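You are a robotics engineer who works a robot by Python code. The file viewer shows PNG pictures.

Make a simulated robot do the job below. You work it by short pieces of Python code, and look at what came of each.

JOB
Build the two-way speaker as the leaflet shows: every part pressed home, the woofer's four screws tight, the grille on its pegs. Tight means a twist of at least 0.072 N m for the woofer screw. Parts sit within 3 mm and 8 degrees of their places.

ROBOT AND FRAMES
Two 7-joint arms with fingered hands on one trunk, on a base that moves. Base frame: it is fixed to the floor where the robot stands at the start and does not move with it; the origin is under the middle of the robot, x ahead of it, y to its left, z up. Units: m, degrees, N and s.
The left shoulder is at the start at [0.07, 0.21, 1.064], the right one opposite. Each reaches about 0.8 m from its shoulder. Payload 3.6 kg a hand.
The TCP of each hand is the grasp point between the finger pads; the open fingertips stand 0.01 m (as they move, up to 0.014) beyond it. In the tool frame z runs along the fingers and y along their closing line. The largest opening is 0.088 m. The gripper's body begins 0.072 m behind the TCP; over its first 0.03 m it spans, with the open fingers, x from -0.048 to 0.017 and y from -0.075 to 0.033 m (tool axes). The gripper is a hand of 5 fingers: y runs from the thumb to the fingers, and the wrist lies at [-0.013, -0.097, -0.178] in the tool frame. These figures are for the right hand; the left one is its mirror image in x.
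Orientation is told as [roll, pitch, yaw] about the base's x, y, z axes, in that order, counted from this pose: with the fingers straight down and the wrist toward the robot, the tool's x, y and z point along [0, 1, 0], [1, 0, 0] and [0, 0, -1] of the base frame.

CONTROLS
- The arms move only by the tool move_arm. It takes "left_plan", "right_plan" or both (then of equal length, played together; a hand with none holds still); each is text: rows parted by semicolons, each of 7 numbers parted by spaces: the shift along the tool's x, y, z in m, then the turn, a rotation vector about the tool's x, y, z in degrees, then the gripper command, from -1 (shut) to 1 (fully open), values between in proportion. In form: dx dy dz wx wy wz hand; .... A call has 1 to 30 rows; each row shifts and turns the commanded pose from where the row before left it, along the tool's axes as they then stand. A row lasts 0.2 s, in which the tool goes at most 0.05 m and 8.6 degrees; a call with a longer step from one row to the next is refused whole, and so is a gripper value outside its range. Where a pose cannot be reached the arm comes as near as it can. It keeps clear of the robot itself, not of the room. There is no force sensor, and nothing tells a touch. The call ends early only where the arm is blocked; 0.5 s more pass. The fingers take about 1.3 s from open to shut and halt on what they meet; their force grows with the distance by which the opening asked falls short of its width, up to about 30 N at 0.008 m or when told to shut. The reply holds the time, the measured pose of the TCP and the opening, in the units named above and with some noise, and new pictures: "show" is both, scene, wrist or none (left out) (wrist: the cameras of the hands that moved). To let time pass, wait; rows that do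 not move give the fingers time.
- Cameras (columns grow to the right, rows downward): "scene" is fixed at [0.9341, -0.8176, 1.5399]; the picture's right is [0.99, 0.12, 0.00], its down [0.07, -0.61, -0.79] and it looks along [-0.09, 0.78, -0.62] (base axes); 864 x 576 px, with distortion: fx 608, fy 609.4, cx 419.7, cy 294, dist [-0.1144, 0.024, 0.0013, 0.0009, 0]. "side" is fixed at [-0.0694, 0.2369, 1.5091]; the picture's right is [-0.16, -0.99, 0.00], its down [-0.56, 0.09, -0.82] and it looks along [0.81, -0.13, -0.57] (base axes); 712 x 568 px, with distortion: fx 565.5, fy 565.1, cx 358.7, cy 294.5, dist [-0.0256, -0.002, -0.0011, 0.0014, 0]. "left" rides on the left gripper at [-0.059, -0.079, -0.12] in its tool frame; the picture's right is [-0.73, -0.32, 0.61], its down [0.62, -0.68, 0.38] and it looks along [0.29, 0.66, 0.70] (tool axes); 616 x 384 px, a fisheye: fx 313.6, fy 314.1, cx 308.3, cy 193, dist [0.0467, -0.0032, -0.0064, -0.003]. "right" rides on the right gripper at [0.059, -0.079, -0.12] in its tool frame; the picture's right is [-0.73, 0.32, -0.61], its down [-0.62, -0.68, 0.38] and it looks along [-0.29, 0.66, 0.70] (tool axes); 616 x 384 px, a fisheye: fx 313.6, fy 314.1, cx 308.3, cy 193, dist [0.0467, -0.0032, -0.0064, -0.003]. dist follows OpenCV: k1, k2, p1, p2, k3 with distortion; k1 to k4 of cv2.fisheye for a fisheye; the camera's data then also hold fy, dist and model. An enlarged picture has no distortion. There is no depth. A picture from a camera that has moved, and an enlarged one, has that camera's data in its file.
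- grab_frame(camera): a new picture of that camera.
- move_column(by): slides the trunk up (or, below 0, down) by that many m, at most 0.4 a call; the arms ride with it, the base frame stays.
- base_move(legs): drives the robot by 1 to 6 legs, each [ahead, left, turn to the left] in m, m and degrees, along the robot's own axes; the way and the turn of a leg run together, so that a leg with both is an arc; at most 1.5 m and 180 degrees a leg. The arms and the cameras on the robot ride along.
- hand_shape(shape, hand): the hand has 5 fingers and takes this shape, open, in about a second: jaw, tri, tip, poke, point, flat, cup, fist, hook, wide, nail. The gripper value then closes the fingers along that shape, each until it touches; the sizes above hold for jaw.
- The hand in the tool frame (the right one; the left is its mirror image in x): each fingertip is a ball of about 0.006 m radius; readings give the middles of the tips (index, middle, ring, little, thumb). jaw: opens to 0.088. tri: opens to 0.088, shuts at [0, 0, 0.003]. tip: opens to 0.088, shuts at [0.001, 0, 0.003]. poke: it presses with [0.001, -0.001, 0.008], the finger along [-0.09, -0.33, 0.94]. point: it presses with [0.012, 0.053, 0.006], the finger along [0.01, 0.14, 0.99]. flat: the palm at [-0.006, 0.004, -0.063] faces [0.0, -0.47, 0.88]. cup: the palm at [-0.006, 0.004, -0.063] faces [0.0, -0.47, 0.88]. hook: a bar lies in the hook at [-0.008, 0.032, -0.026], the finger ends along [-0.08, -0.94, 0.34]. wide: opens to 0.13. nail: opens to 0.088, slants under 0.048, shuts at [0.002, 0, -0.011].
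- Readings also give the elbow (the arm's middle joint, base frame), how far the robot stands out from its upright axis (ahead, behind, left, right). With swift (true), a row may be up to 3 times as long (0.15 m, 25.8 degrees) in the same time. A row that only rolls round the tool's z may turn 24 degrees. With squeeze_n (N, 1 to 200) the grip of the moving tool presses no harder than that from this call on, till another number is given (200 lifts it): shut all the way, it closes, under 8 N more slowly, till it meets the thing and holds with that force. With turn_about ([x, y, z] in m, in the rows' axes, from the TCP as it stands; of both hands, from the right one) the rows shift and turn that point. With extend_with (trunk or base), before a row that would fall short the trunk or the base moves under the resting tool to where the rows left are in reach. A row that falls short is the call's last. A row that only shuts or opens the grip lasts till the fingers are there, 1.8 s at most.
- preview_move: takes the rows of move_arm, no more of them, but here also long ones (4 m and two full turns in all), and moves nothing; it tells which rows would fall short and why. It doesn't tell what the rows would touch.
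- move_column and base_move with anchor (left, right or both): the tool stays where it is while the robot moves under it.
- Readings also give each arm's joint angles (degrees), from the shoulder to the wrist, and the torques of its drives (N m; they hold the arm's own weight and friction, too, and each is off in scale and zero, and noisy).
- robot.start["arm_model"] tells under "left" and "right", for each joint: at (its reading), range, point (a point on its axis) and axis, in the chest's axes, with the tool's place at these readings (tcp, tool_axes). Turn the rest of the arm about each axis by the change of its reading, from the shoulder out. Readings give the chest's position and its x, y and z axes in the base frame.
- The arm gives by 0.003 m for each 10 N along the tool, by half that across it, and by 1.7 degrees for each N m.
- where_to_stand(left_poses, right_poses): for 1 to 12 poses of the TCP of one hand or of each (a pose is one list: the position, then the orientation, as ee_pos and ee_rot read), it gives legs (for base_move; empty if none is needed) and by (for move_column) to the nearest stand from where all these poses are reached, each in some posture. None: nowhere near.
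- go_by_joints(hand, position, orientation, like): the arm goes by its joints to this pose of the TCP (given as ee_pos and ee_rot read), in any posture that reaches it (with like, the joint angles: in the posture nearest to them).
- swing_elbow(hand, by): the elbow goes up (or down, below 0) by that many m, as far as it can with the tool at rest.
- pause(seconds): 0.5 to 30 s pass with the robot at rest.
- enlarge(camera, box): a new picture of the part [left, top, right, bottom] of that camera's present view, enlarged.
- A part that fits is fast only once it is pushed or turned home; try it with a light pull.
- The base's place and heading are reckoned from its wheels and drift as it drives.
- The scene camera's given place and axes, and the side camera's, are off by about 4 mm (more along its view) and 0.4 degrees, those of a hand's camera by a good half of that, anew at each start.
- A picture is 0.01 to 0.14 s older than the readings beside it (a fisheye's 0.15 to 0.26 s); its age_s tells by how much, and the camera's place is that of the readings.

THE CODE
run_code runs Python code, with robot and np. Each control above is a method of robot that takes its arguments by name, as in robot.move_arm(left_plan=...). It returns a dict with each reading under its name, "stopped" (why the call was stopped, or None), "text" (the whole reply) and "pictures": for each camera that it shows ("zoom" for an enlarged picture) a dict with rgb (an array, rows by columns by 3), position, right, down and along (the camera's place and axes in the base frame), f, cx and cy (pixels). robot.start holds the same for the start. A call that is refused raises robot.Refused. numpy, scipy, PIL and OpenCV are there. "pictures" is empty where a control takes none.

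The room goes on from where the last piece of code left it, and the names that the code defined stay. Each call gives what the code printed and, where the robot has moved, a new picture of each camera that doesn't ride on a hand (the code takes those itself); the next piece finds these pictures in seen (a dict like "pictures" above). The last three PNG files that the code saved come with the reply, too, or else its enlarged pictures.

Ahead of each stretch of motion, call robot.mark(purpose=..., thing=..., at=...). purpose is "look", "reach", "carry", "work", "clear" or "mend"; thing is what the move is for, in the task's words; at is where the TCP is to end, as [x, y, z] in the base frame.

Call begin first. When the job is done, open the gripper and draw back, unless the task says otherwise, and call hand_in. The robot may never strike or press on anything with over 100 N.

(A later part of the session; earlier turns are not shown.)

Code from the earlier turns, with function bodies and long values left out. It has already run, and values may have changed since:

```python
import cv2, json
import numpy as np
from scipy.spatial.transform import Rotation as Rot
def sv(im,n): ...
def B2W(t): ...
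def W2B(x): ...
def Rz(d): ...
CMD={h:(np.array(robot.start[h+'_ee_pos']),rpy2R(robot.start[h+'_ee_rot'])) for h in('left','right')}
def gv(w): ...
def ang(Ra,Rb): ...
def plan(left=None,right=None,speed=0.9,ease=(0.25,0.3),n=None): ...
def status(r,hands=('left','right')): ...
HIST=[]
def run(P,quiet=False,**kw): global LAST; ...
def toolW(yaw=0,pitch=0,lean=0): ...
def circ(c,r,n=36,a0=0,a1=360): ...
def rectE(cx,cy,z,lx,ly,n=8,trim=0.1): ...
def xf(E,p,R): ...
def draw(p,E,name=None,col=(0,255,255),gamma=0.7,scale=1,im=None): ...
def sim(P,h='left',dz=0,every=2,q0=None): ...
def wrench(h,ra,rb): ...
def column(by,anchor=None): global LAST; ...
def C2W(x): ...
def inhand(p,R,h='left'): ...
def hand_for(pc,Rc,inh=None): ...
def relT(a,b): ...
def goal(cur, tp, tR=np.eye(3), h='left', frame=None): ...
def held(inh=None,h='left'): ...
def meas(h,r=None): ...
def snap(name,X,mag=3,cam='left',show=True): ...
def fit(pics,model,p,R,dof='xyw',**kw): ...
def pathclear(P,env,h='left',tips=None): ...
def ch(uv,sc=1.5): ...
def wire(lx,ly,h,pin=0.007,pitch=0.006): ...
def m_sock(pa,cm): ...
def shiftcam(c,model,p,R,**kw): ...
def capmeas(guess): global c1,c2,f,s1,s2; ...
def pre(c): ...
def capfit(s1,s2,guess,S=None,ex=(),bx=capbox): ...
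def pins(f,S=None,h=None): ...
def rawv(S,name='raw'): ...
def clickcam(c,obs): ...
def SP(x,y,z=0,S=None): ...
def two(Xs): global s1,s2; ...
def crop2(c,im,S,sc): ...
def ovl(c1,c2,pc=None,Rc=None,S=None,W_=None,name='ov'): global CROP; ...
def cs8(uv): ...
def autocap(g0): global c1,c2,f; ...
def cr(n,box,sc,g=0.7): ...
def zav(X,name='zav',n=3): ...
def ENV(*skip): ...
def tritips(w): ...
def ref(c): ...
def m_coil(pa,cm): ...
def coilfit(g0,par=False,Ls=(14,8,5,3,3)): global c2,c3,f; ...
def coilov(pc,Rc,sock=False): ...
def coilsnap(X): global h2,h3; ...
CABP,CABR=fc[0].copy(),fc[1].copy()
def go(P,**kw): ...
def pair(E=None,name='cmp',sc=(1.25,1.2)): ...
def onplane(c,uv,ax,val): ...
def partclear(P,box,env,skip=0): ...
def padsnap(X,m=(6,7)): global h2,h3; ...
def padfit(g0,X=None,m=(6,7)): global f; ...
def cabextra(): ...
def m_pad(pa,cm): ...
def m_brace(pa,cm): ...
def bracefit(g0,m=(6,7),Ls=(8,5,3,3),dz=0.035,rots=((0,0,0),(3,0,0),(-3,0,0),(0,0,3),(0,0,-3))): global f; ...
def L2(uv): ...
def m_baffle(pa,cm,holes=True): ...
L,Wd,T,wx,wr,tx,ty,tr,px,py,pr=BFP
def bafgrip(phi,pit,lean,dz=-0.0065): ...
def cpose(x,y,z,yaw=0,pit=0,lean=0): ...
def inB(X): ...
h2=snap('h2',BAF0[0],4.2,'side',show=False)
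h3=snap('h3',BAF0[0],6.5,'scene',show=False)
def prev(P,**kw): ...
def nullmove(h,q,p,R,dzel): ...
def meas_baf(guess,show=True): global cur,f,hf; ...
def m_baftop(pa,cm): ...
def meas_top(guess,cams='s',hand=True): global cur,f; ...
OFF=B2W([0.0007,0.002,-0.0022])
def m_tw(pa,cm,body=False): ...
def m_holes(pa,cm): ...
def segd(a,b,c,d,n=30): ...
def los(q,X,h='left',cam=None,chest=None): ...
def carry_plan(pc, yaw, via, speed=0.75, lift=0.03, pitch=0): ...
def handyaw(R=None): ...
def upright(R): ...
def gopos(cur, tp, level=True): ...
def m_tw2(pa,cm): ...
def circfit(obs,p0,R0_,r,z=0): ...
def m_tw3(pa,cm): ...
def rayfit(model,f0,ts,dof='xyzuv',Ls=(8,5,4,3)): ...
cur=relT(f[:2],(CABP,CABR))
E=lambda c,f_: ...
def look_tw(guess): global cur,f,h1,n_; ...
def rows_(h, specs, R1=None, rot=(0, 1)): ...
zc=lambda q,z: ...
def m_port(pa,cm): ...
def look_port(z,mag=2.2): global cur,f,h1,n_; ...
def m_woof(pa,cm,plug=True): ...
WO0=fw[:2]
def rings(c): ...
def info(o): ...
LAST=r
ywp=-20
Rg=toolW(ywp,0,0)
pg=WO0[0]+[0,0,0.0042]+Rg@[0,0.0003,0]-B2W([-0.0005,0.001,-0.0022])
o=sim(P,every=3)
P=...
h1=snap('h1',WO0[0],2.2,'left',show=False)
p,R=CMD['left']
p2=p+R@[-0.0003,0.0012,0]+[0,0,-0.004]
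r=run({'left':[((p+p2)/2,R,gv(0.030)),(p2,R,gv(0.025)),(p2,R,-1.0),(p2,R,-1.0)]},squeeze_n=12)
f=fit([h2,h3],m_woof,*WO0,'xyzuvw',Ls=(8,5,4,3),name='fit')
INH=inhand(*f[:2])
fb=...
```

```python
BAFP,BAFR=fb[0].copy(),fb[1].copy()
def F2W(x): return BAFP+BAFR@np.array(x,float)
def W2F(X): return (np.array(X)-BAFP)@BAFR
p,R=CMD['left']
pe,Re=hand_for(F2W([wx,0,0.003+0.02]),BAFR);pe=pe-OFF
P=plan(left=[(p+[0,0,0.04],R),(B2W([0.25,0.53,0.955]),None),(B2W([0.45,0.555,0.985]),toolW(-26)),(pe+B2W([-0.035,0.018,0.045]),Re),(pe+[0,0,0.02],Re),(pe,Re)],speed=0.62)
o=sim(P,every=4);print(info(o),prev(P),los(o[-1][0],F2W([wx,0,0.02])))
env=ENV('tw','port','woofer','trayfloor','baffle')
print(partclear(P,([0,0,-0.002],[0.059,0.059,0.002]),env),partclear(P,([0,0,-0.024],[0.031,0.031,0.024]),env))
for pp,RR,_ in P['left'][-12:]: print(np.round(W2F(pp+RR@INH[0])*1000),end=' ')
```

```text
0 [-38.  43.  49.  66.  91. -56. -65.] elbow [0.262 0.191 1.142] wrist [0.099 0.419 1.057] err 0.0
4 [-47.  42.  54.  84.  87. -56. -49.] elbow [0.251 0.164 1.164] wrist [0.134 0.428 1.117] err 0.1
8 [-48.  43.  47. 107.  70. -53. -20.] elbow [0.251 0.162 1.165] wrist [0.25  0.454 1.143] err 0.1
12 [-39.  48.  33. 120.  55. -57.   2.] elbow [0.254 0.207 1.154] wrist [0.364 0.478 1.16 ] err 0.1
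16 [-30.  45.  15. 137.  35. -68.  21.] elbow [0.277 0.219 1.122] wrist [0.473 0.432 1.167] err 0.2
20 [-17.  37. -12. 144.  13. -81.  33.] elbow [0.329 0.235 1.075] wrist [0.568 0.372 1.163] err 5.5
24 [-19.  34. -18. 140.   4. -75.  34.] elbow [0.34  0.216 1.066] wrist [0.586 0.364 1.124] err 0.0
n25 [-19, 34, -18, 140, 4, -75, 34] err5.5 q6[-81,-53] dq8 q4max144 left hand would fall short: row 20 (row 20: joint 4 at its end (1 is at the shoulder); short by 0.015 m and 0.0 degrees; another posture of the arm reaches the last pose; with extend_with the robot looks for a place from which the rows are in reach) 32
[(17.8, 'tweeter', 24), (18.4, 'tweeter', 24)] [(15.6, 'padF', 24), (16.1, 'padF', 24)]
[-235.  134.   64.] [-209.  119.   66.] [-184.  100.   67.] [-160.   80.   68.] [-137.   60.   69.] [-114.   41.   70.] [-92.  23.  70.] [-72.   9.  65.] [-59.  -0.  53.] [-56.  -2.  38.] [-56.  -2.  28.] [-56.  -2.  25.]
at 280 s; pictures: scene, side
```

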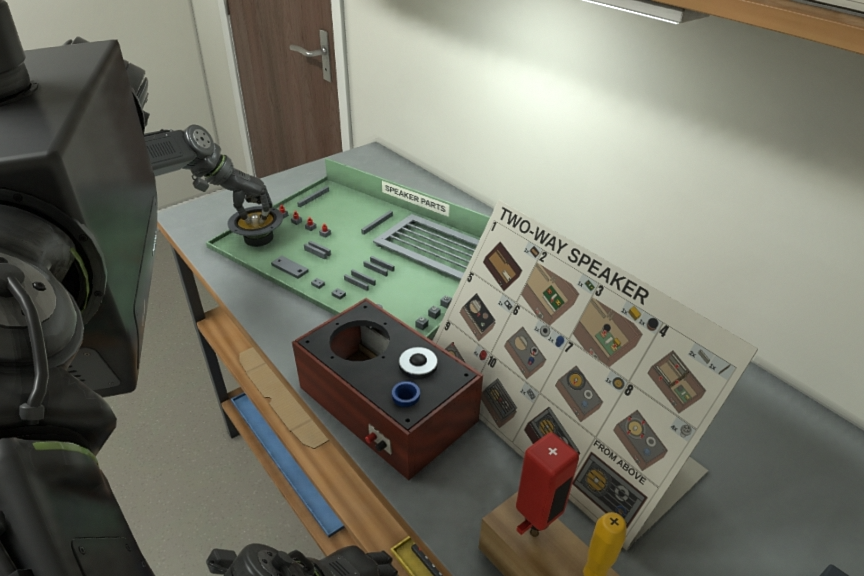

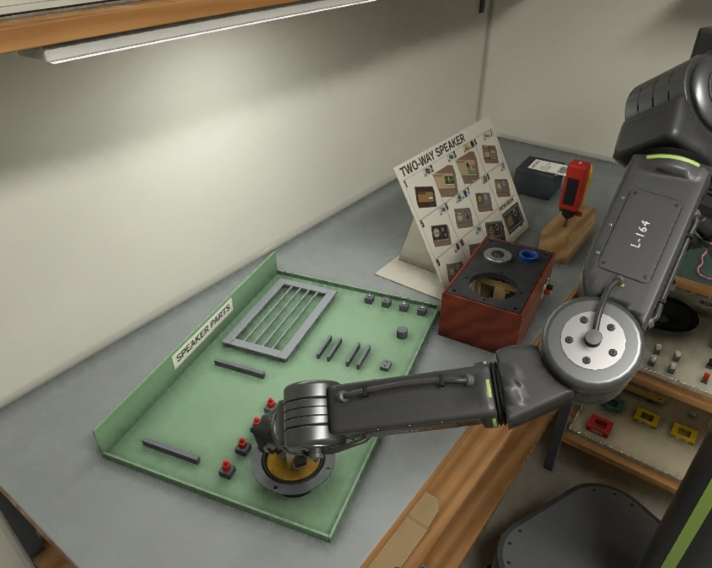

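```python
robot.mark(purpose='carry',thing='woofer',at=[float(x) for x in hand_for(F2W([wx,0,0.003]),BAFR)[0]])
r0=LAST;r=column(0.03)
ph,Rh=held();padsnap(ph,(6,9))
f=fit([h2,h3],m_woof,ph,Rh,'xyzuvw',Ls=(10,6,4,3),name='fit');print(W2B(f[0]-ph),ang(f[1],Rh))
INH=inhand(*f[:2])
p,R=CMD['left']
pe,Re=hand_for(F2W([wx,0,0.003+0.02]),BAFR);pe=pe-OFF
P=plan(left=[(B2W([0.16,0.51,0.925]),R),(B2W([0.27,0.535,0.958]),None),(B2W([0.45,0.555,0.982]),toolW(-26)),(pe+B2W([-0.032,0.018,0.042]),Re),(pe+[0,0,0.018],Re),(pe,Re)],speed=0.62)
o=sim(P,every=4);print(info(o),prev(P),los(o[-1][0],F2W([wx,0,0.02])))
print(partclear(P,([0,0,-0.002],[0.059,0.059,0.002]),env),partclear(P,([0,0,-0.024],[0.031,0.031,0.024]),env))
for pp,RR,_ in P['left'][-12:]: print(np.round(W2F(pp+RR@INH[0])*1000),end=' ')
```

```text
left B [0.1445 0.5058 0.9019] err mm [-0.1 -0.2 -3. ] rot err [ 0.06 -0.05  0.13] w 0.0124 q [-37.2, 42.9, 47.9, 64.1, 92.1, -55.0, -66.4] elbow [0.26 0.19 1.17]
right B [0.9401 0.2235 0.8877] err mm [ 0.1  3.5 -2.3] rot err [-0.06  0.14 -0.23] w 0.0875 q [49.3, 64.1, -122.6, 130.4, -22.1, -48.4, 86.8] elbow [1.19 0.03 1.23]
t 280.5 chest z 1.3491 stopped None
B [0.1437 0.5054 0.8996] rot [-0.54  0.32 14.14] par [] n [61, 93] med|r| 0.58 in 0.96 sd [0.06 0.08 0.06 1.48 1.56 2.05]
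[-0.001   0.     -0.0008] 0.9484592375766848
0 [-38.  43.  48.  66.  92. -55. -64.] elbow [0.261 0.19  1.172] wrist [0.101 0.42  1.086] err 0.0
4 [-46.  41.  48.  88.  83. -52. -43.] elbow [0.256 0.164 1.184] wrist [0.169 0.437 1.124] err 0.1
8 [-43.  42.  39. 108.  64. -51. -16.] elbow [0.259 0.172 1.177] wrist [0.282 0.462 1.146] err 0.1
12 [-33.  43.  24. 120.  47. -58.   3.] elbow [0.275 0.207 1.154] wrist [0.394 0.474 1.16 ] err 0.1
16 [-27.  35.   8. 136.  25. -69.  17.] elbow [0.315 0.194 1.113] wrist [0.498 0.416 1.165] err 0.2
20 [-23.  23. -12. 139.   3. -75.  22.] elbow [0.373 0.174 1.076] wrist [0.583 0.363 1.151] err 0.1
23 [-24.  22. -13. 135.   0. -70.  23.] elbow [0.376 0.165 1.076] wrist [0.587 0.361 1.124] err 0.0
n24 [-24, 22, -13, 135, 0, -70, 23] err0.2 q6[-76,-50] dq8 q4max141 every row is in reach 33
[(17.8, 'tweeter', 23), (18.4, 'tweeter', 23)] [(15.6, 'padF', 23), (16.1, 'padF', 23)]
[-235.  134.   60.] [-209.  119.   62.] [-185.  101.   64.] [-161.   83.   65.] [-138.   63.   66.] [-115.   44.   67.] [-93.  26.  67.] [-74.  11.  64.] [-60.   1.  52.] [-56.  -2.  38.] [-56.  -2.  28.] [-56.  -2.  25.]
at 281 s; pictures: scene, side, fit.png
```

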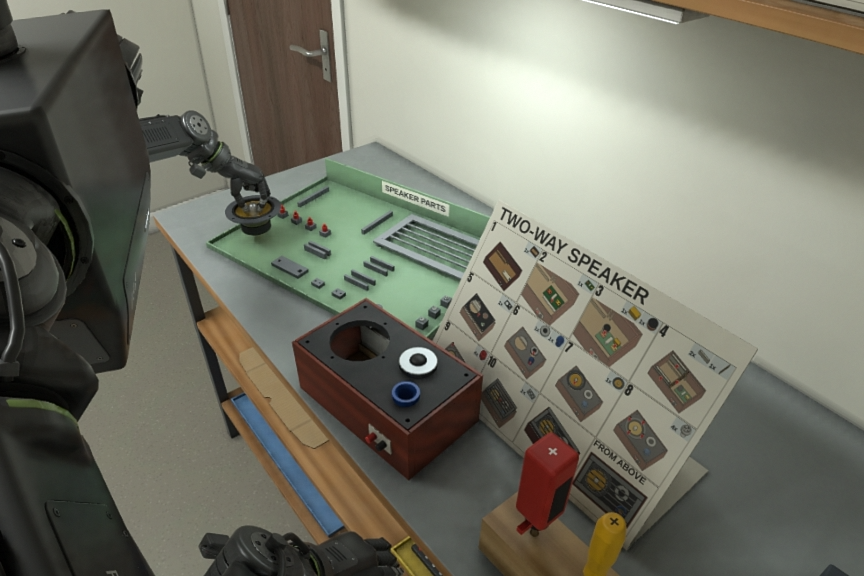

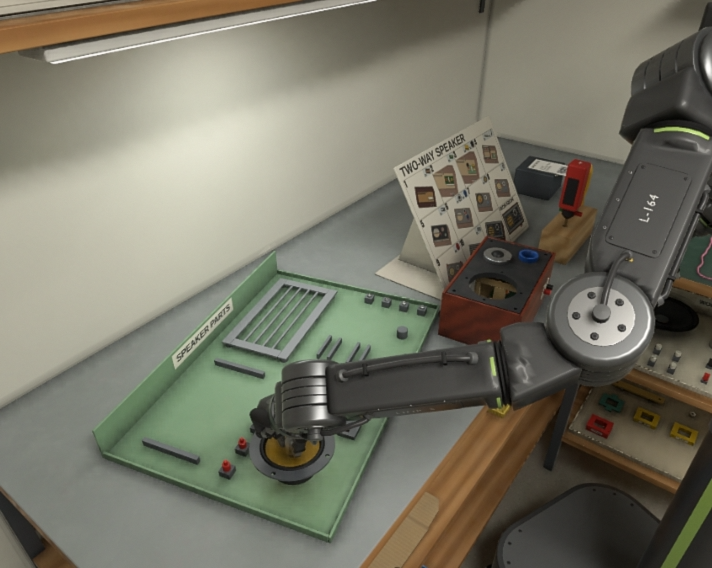

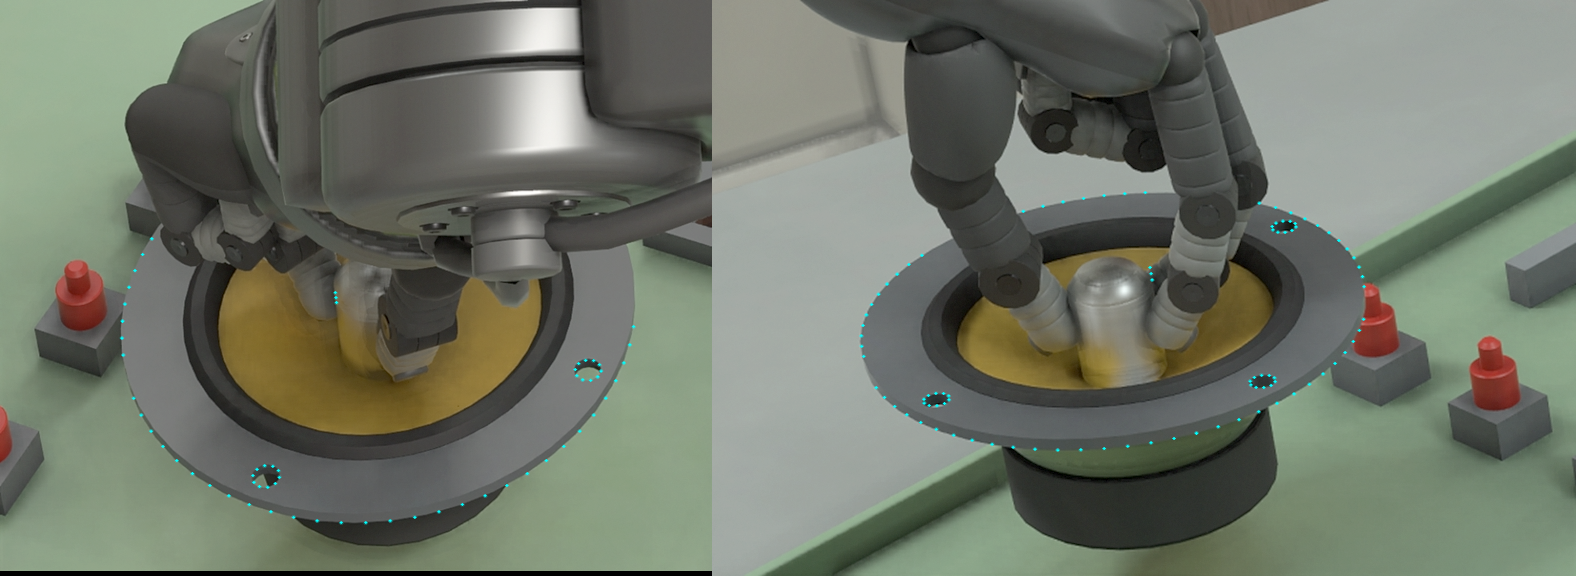

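```python
r=go(P)
def m_woof2(pa,cm): return m_woof(pa,cm,False)
def look_w(hand=False):
    global f,cur,h1
    ph,Rh=held();padsnap(ph,(6.5,6))
    f=fit([h2,h3],m_woof2,ph,Rh,'xyzuvw',Ls=(10,6,4,3),name='fit')
    cur=relT(f[:2],(BAFP,BAFR));print('in baffle',np.round((cur[0]-[wx,0,0.003])*1000,2),np.round(Rot.from_matrix(cur[1]).as_euler('xyz',degrees=True),2))
look_w()
```

```text
left B [0.6425 0.4451 0.9436] err mm [-0.9  1.5 -3.3] rot err [-0.1   0.21  0.42] w 0.0117 q [-24.9, 21.9, -12.5, 134.7, 0.2, -69.2, 22.3] elbow [0.38 0.16 1.08]
t 286.4 chest z 1.349 stopped None
B [0.6441 0.446  0.942 ] rot [-0.97  0.8   5.2 ] par [] n [89, 84] med|r| 0.44 in 0.86 sd [0.06 0.07 0.06 1.28 1.52 1.91]
in baffle [ 0.86  0.49 19.54] [-0.97  0.8  -2.06]
at 286 s; pictures: scene, side, fit.png
```

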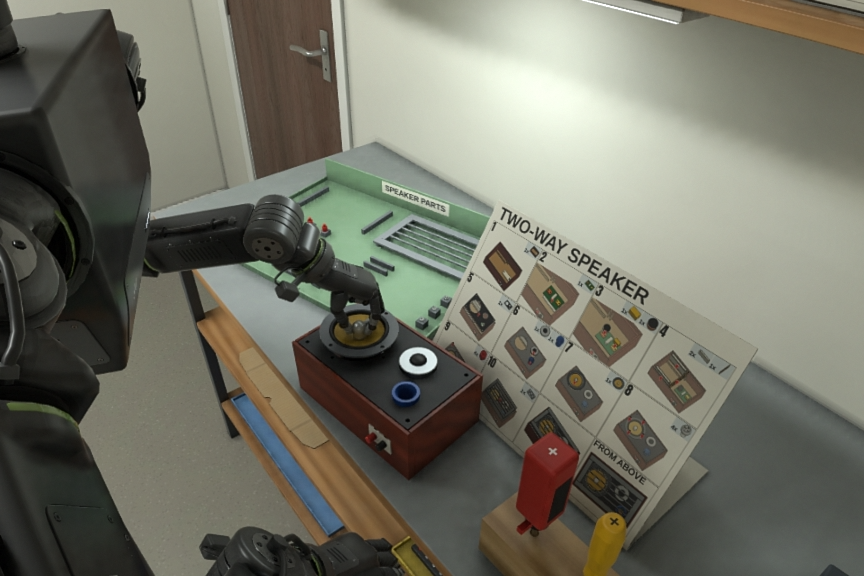

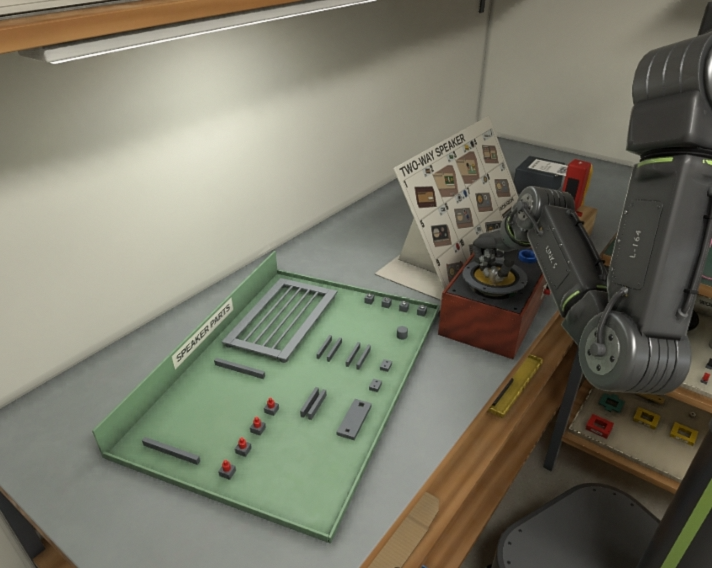

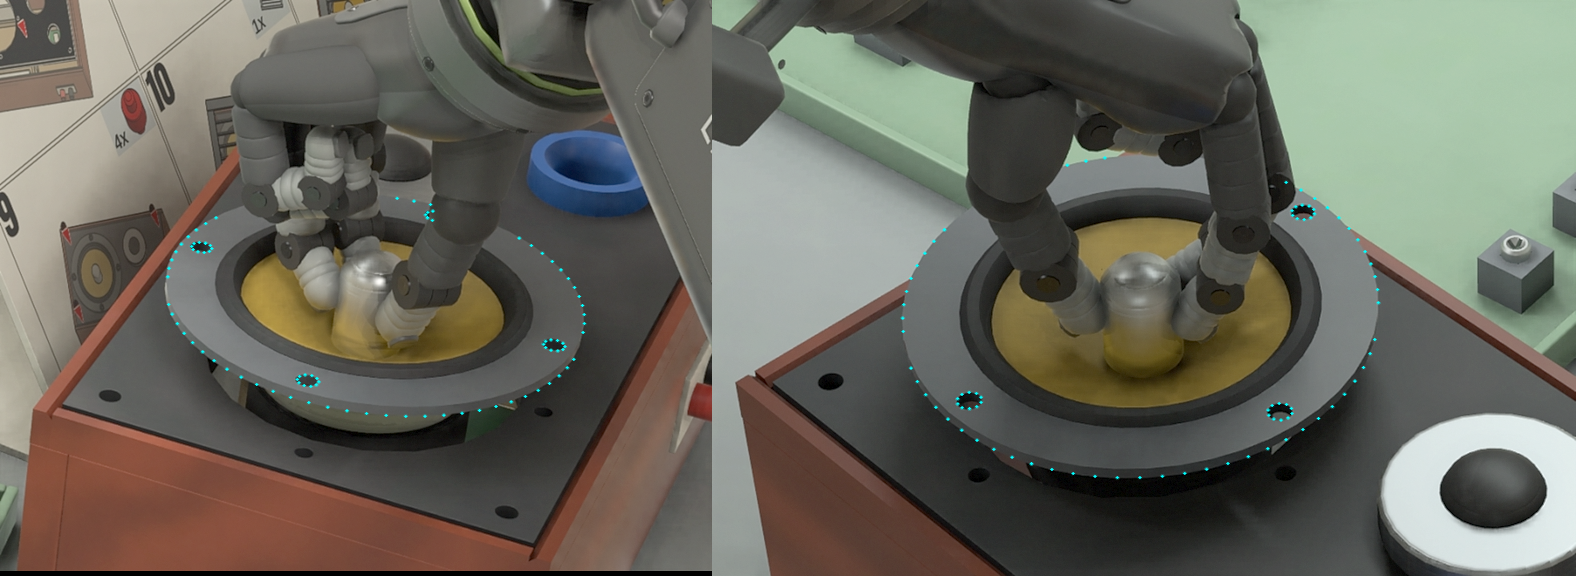

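```python
INH=inhand(*f[:2]);r0=LAST
FR=(BAFP,BAFR)
a=goal(cur,[wx,-0.0002,0.003+0.013],frame=FR);b=goal(cur,[wx,-0.0003,0.003+0.0055],frame=FR)
P=plan(left=[a,b],n=6);r=go(P);print(wrench('left',r0,LAST));look_w()
```

```text
left B [0.6427 0.4446 0.9312] err mm [ 0.   2.  -1.7] rot err [-0.08  0.26  0.43] w 0.0117 q [-26.7, 20.3, -12.7, 132.6, -3.1, -65.2, 23.9] elbow [0.38 0.15 1.08]
t 288.0 chest z 1.349 stopped None
(array([ 3.6417, -2.6943, -1.1109]), array([0.6715, 0.5016, 1.034 ]))
B [0.644  0.4447 0.9288] rot [ 0.28 -0.04  8.85] par [] n [93, 85] med|r| 0.37 in 0.96 sd [0.06 0.06 0.05 1.17 1.35 1.78]
in baffle [ 0.58 -0.77  6.32] [ 0.28 -0.04  1.6 ]
at 288 s; pictures: scene, side, fit.png
```

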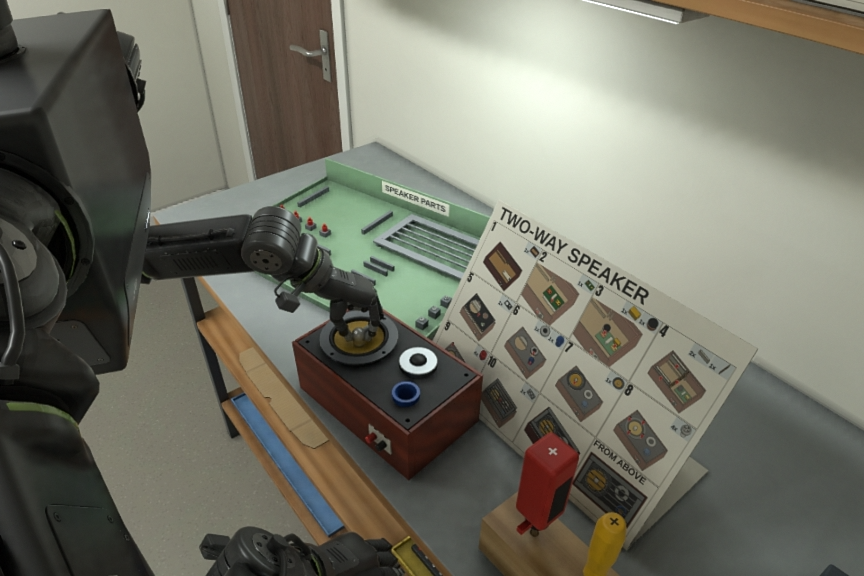

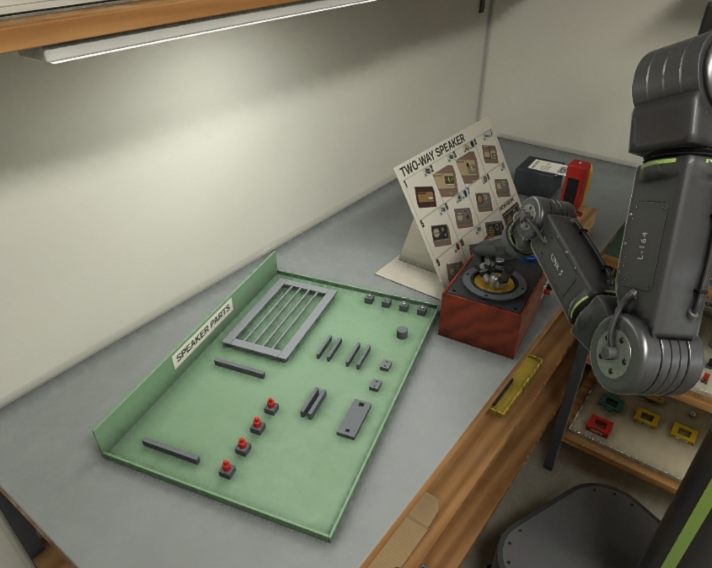

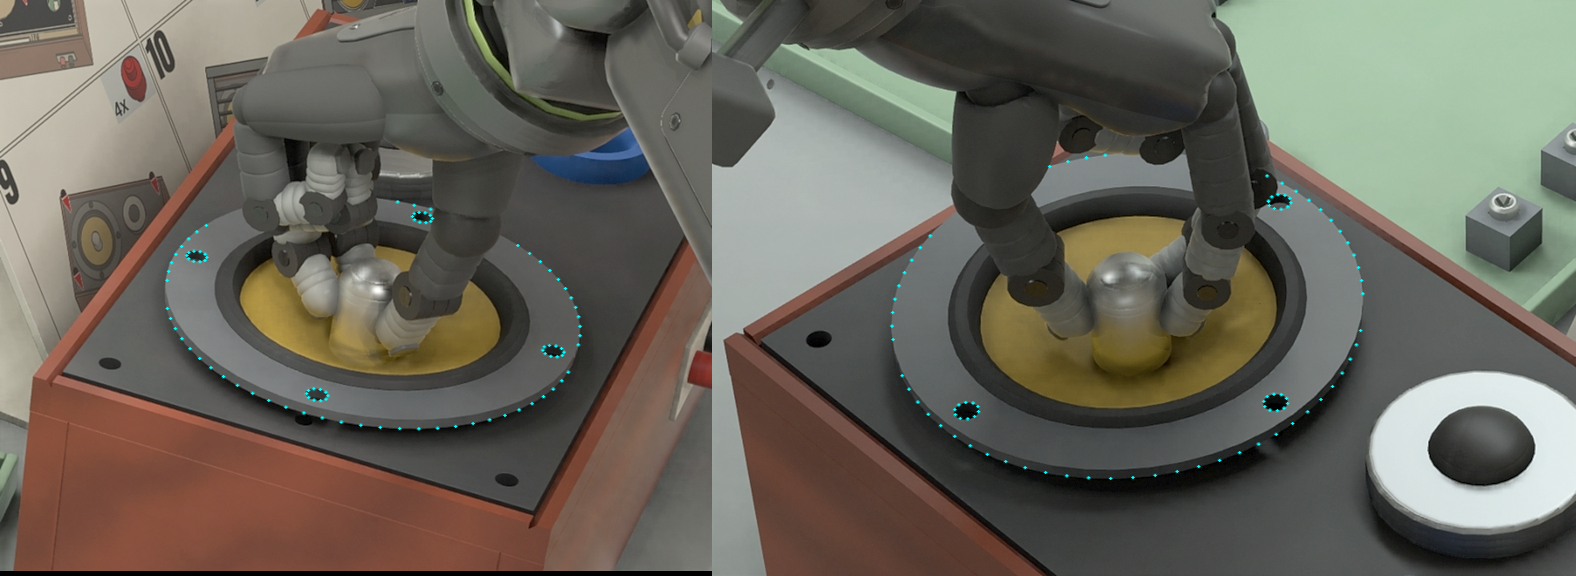

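```python
INH=inhand(*f[:2])
b=goal(cur,[wx,0.0,0.003+0.002],Rz(0.3),frame=FR)
P=plan(left=[b],n=4);r=go(P);print(wrench('left',r0,LAST),LAST['left_fingertips']);look_w()
```

```text
left B [0.6416 0.4448 0.9264] err mm [-0.4  1.4 -2.1] rot err [0.26 0.14 0.21] w 0.0117 q [-26.9, 21.4, -12.5, 131.7, -1.7, -63.5, 23.2] elbow [0.38 0.15 1.08]
t 289.4 chest z 1.349 stopped None
(array([2.3711, 1.3936, 0.4014]), array([-0.4114,  0.6073,  0.0871])) [[-0.0071, 0.0115, 0.0035], [0.0062, 0.0095, 0.0029], [0.0203, -0.0043, -0.0561], [0.0309, -0.0054, -0.0599], [-0.0008, -0.0138, 0.0021]]
B [0.6428 0.4454 0.9241] rot [0.43 0.27 7.58] par [] n [92, 84] med|r| 0.40 in 0.97 sd [0.06 0.06 0.05 1.22 1.44 2.01]
in baffle [-0.52  0.07  1.64] [0.43 0.27 0.33]
at 289 s; pictures: scene, side, fit.png
```

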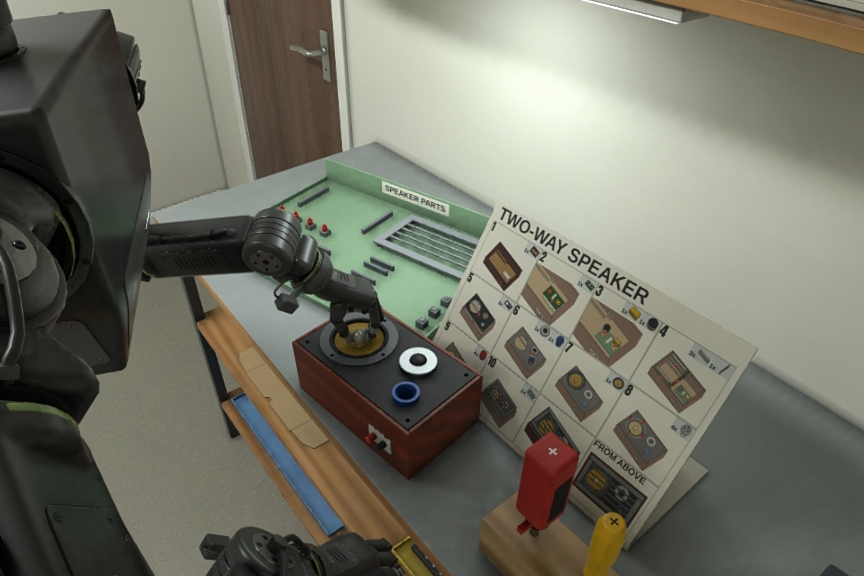

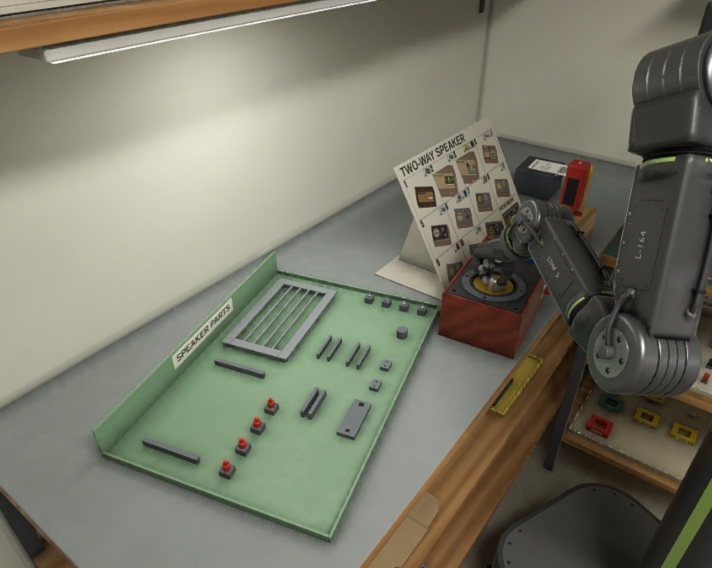

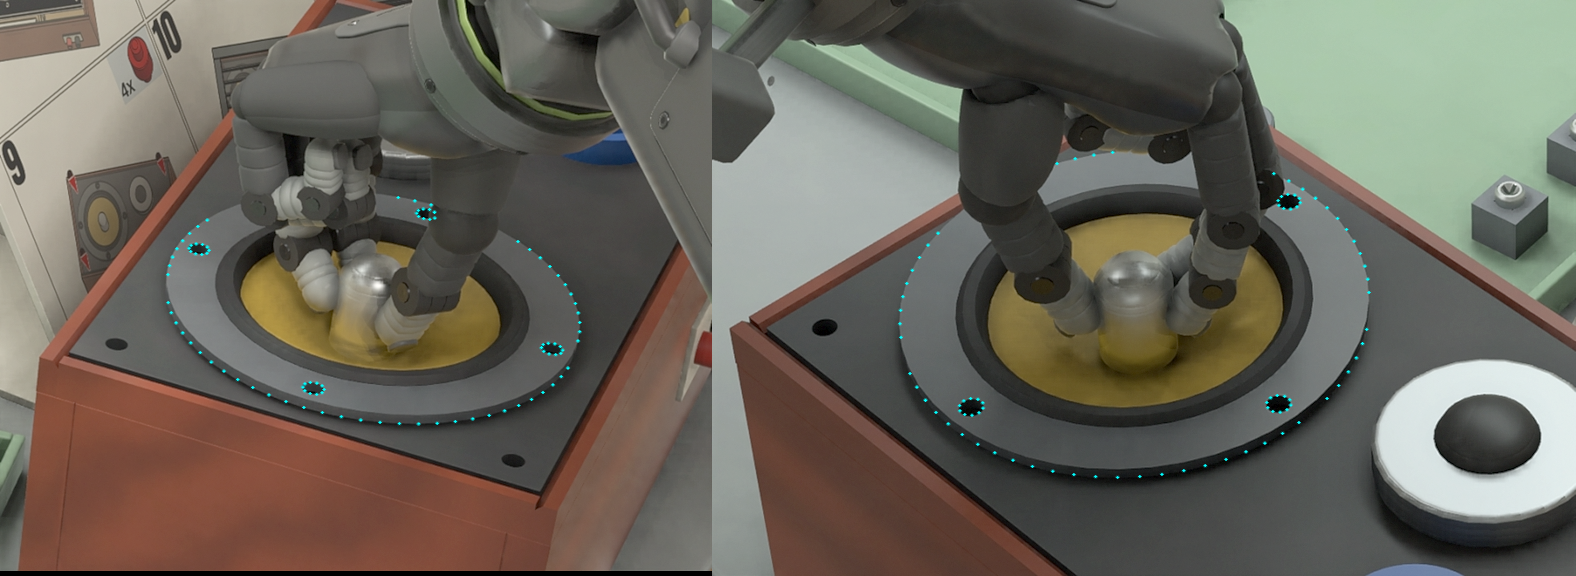

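```python
INH=inhand(*f[:2])
a=goal(cur,[wx-0.0001,0.0,0.003+0.0008],Rz(0.1),frame=FR);b=(a[0]+[0,0,-0.004],a[1])
P=plan(left=[a,b],n=5);r=go(P);print(wrench('left',r0,LAST),LAST['left_fingertips']);look_w()
def holes_hc():
    ims=[]
    for x,y in((1,0),(0,-1),(-1,0),(0,1)):
        X=F2W([wx+0.053*x,0.053*y,0.0015]);c=snap('hh',X,12,'left',show=False)
        cc=dict(c,rgb=np.clip((c['rgb']/255.)**0.55*255,0,255).astype(np.uint8))
        ims.append(cv2.resize(cc['rgb'],(480,480)))
    sv(np.hstack(ims),'hc.png')
holes_hc()
```

```text
left B [0.6419 0.446  0.924 ] err mm [-0.5  2.6  0.3] rot err [0.3  0.17 0.47] w 0.0121 q [-26.7, 21.4, -12.4, 131.1, -1.0, -63.0, 23.2] elbow [0.38 0.15 1.08]
t 290.7 chest z 1.348 stopped None
(array([ 6.0358,  0.4014, -7.4845]), array([0.079 , 0.8877, 0.8211])) [[-0.0071, 0.0115, 0.0035], [0.0062, 0.0095, 0.0029], [0.0203, -0.0043, -0.0561], [0.0309, -0.0054, -0.0599], [-0.0004, -0.0137, 0.0023]]
B [0.6431 0.4457 0.9226] rot [ 0.01 -0.03  6.16] par [] n [86, 83] med|r| 0.35 in 0.94 sd [0.05 0.06 0.05 1.19 1.36 1.57]
in baffle [-0.23  0.31  0.15] [ 0.01 -0.03 -1.09]
at 291 s; pictures: scene, side, fit.png, hc.png
```

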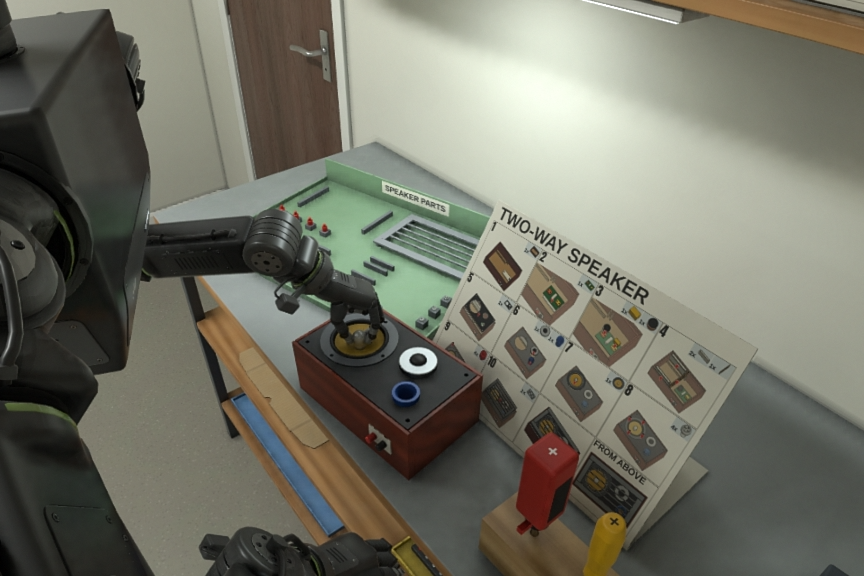

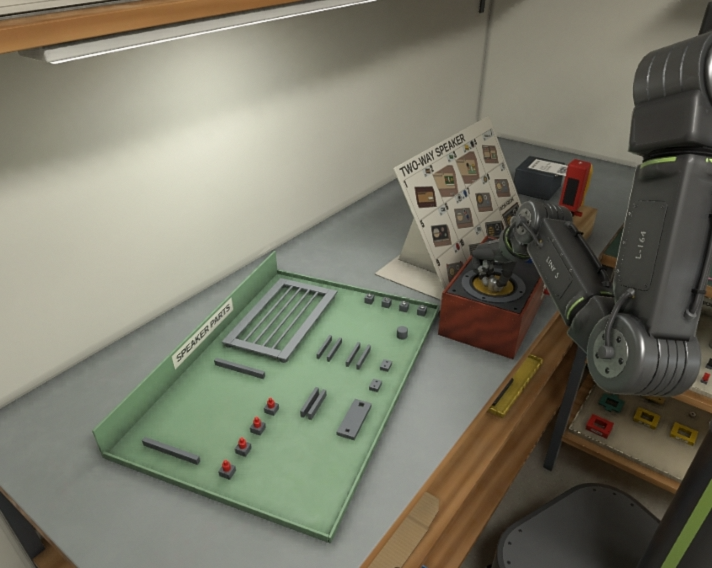

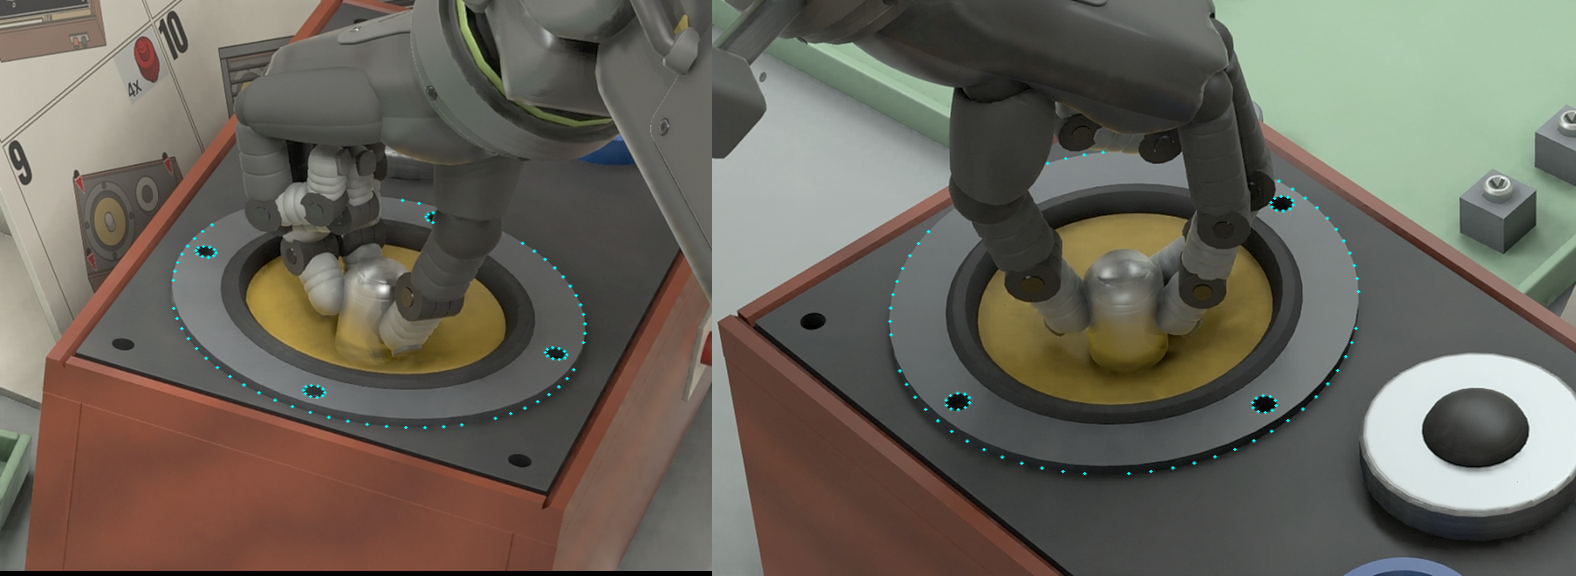

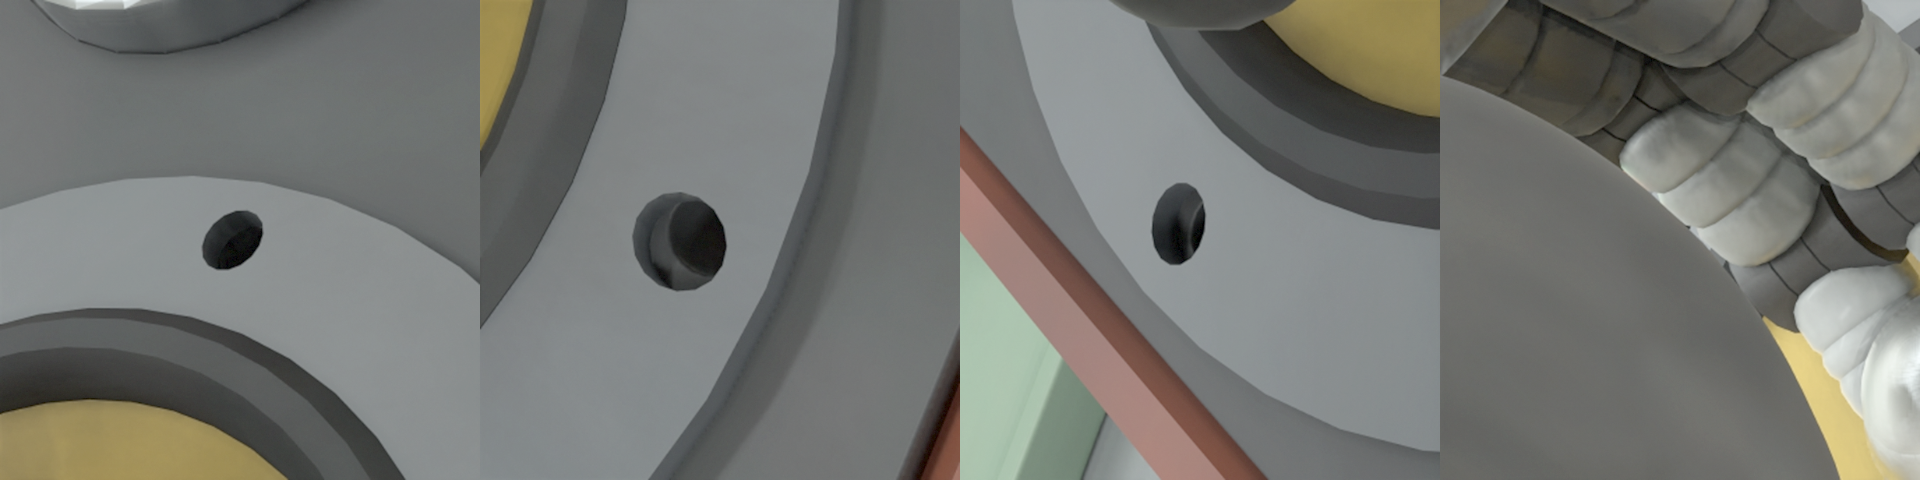

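```python
robot.mark(purpose='work',thing="line up the woofer's screw holes",at=[float(x) for x in meas('left')[0]])
p,R=CMD['left'];c0=f[0]
def turn_about(c0,deg,shift=(0,0,0)):
    p,R=CMD['left'];pm=meas('left')[0];D=Rz(deg);return p+(c0+D@(pm-c0)-pm)+BAFR@np.array(shift,float),D@R
a=turn_about(c0,0.3,(0,0,0.0016));b=turn_about(c0,1.5,(0.0002,-0.0006,0.0018))
P=plan(left=[a,b],n=4);r=go(P);print(wrench('left',r0,LAST),LAST['left_fingertips']);look_w();holes_hc()
```

```text
left B [0.6428 0.4447 0.925 ] err mm [ 0.2  1.9 -0.5] rot err [0.31 0.24 0.14] w 0.0119 q [-26.7, 20.5, -12.5, 131.3, -2.2, -63.7, 23.8] elbow [0.38 0.15 1.08]
t 291.6 chest z 1.3478 stopped None
(array([ 4.5621, -3.9112, -2.1642]), array([0.3876, 0.7373, 0.8441])) [[-0.008, 0.0113, 0.003], [0.0068, 0.011, 0.0033], [0.0203, -0.0043, -0.0561], [0.0309, -0.0054, -0.0599], [-0.0004, -0.0137, 0.0023]]
B [0.6435 0.4453 0.9226] rot [ 0.   -0.01  6.  ] par [] n [89, 81] med|r| 0.40 in 0.96 sd [0.06 0.06 0.05 1.26 1.4  1.67]
in baffle [ 0.22 -0.05  0.11] [ 0.   -0.01 -1.25]
at 292 s; pictures: scene, side, fit.png, hc.png
```

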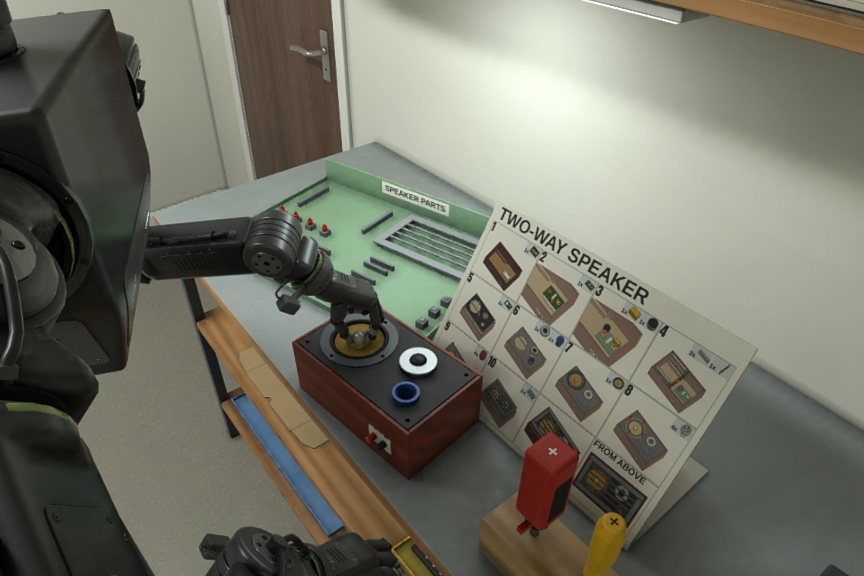

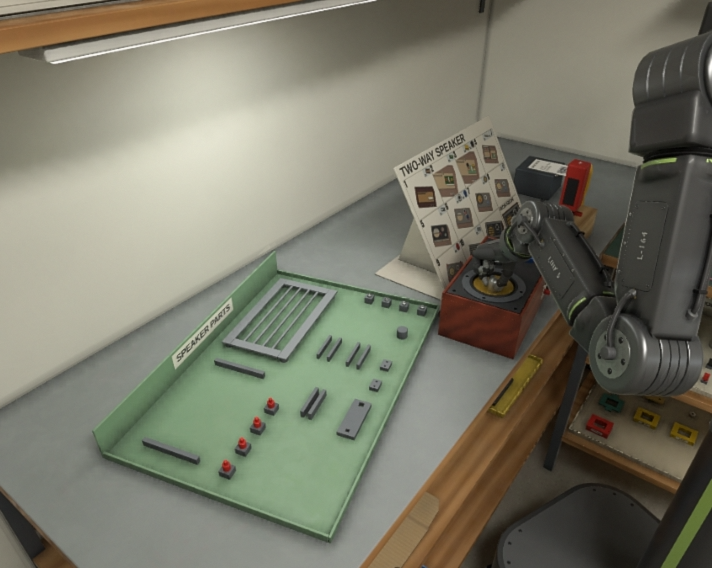

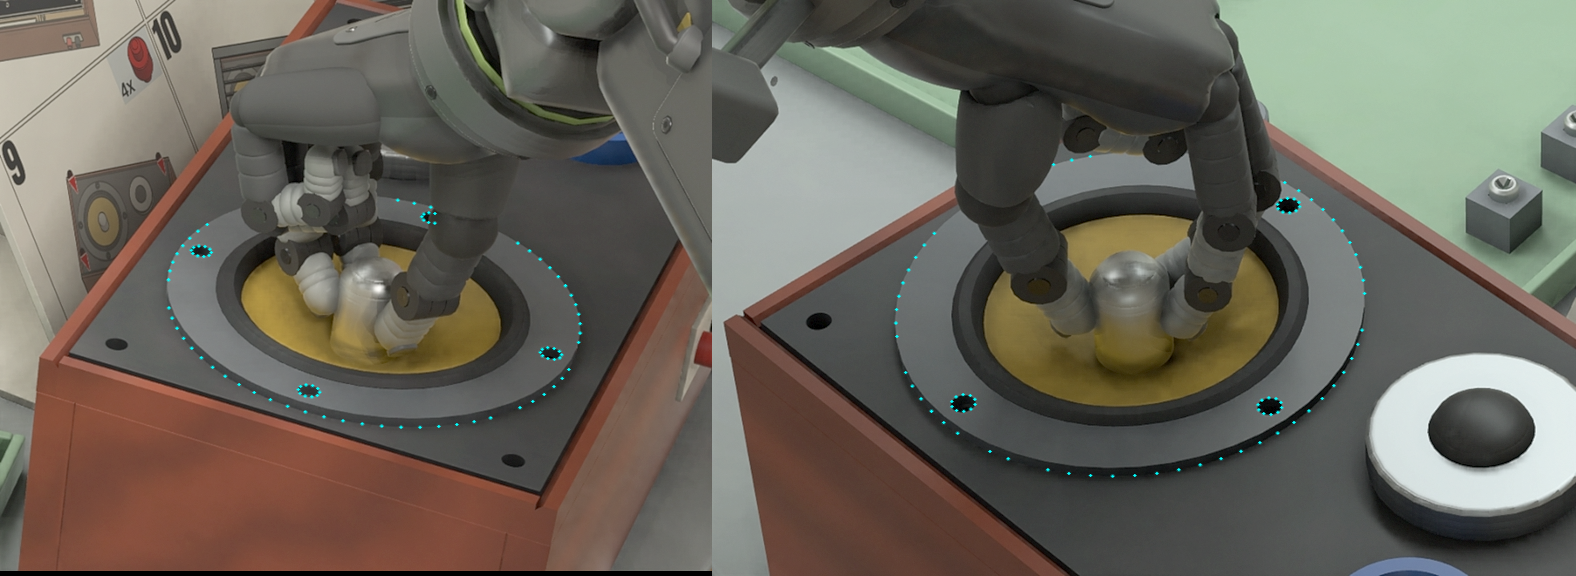

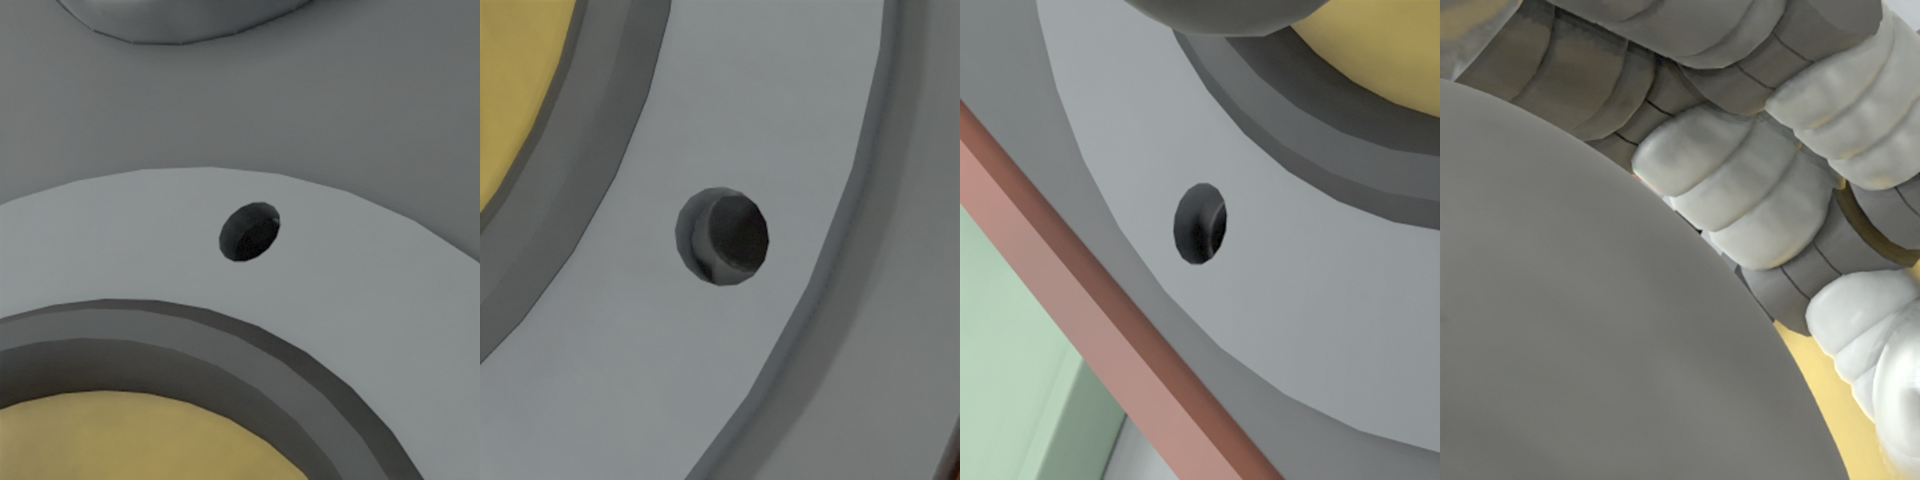

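```python
c0=f[0]
a=turn_about(c0,0.8,(0,0,0.0009));b=turn_about(c0,2.5,(0.0,0.0,0.0010))
P=plan(left=[a,b],n=4);r=go(P);print(wrench('left',r0,LAST),LAST['left_fingertips']);look_w();holes_hc()
```

```text
left B [0.6432 0.444  0.9248] err mm [ 0.6  1.2 -1.7] rot err [0.08 0.39 0.1 ] w 0.0122 q [-26.8, 18.7, -12.5, 131.4, -4.5, -64.8, 25.1] elbow [0.39 0.15 1.08]
t 292.7 chest z 1.3478 stopped None
(array([ 5.5719, -2.0825, -2.1835]), array([0.2922, 1.072 , 1.0677])) [[-0.008, 0.0113, 0.003], [0.0059, 0.0104, 0.0028], [0.0203, -0.0043, -0.0561], [0.0309, -0.0054, -0.0599], [-0.0004, -0.0137, 0.0023]]
B [0.6439 0.4451 0.9227] rot [-0.06  0.02 12.23] par [] n [65, 65] med|r| 0.41 in 0.85 sd [0.06 0.07 0.07 1.64 1.75 3.92]
in baffle [ 0.55 -0.32  0.15] [-0.06  0.02  4.98]
at 293 s; pictures: scene, side, fit.png, hc.png
```

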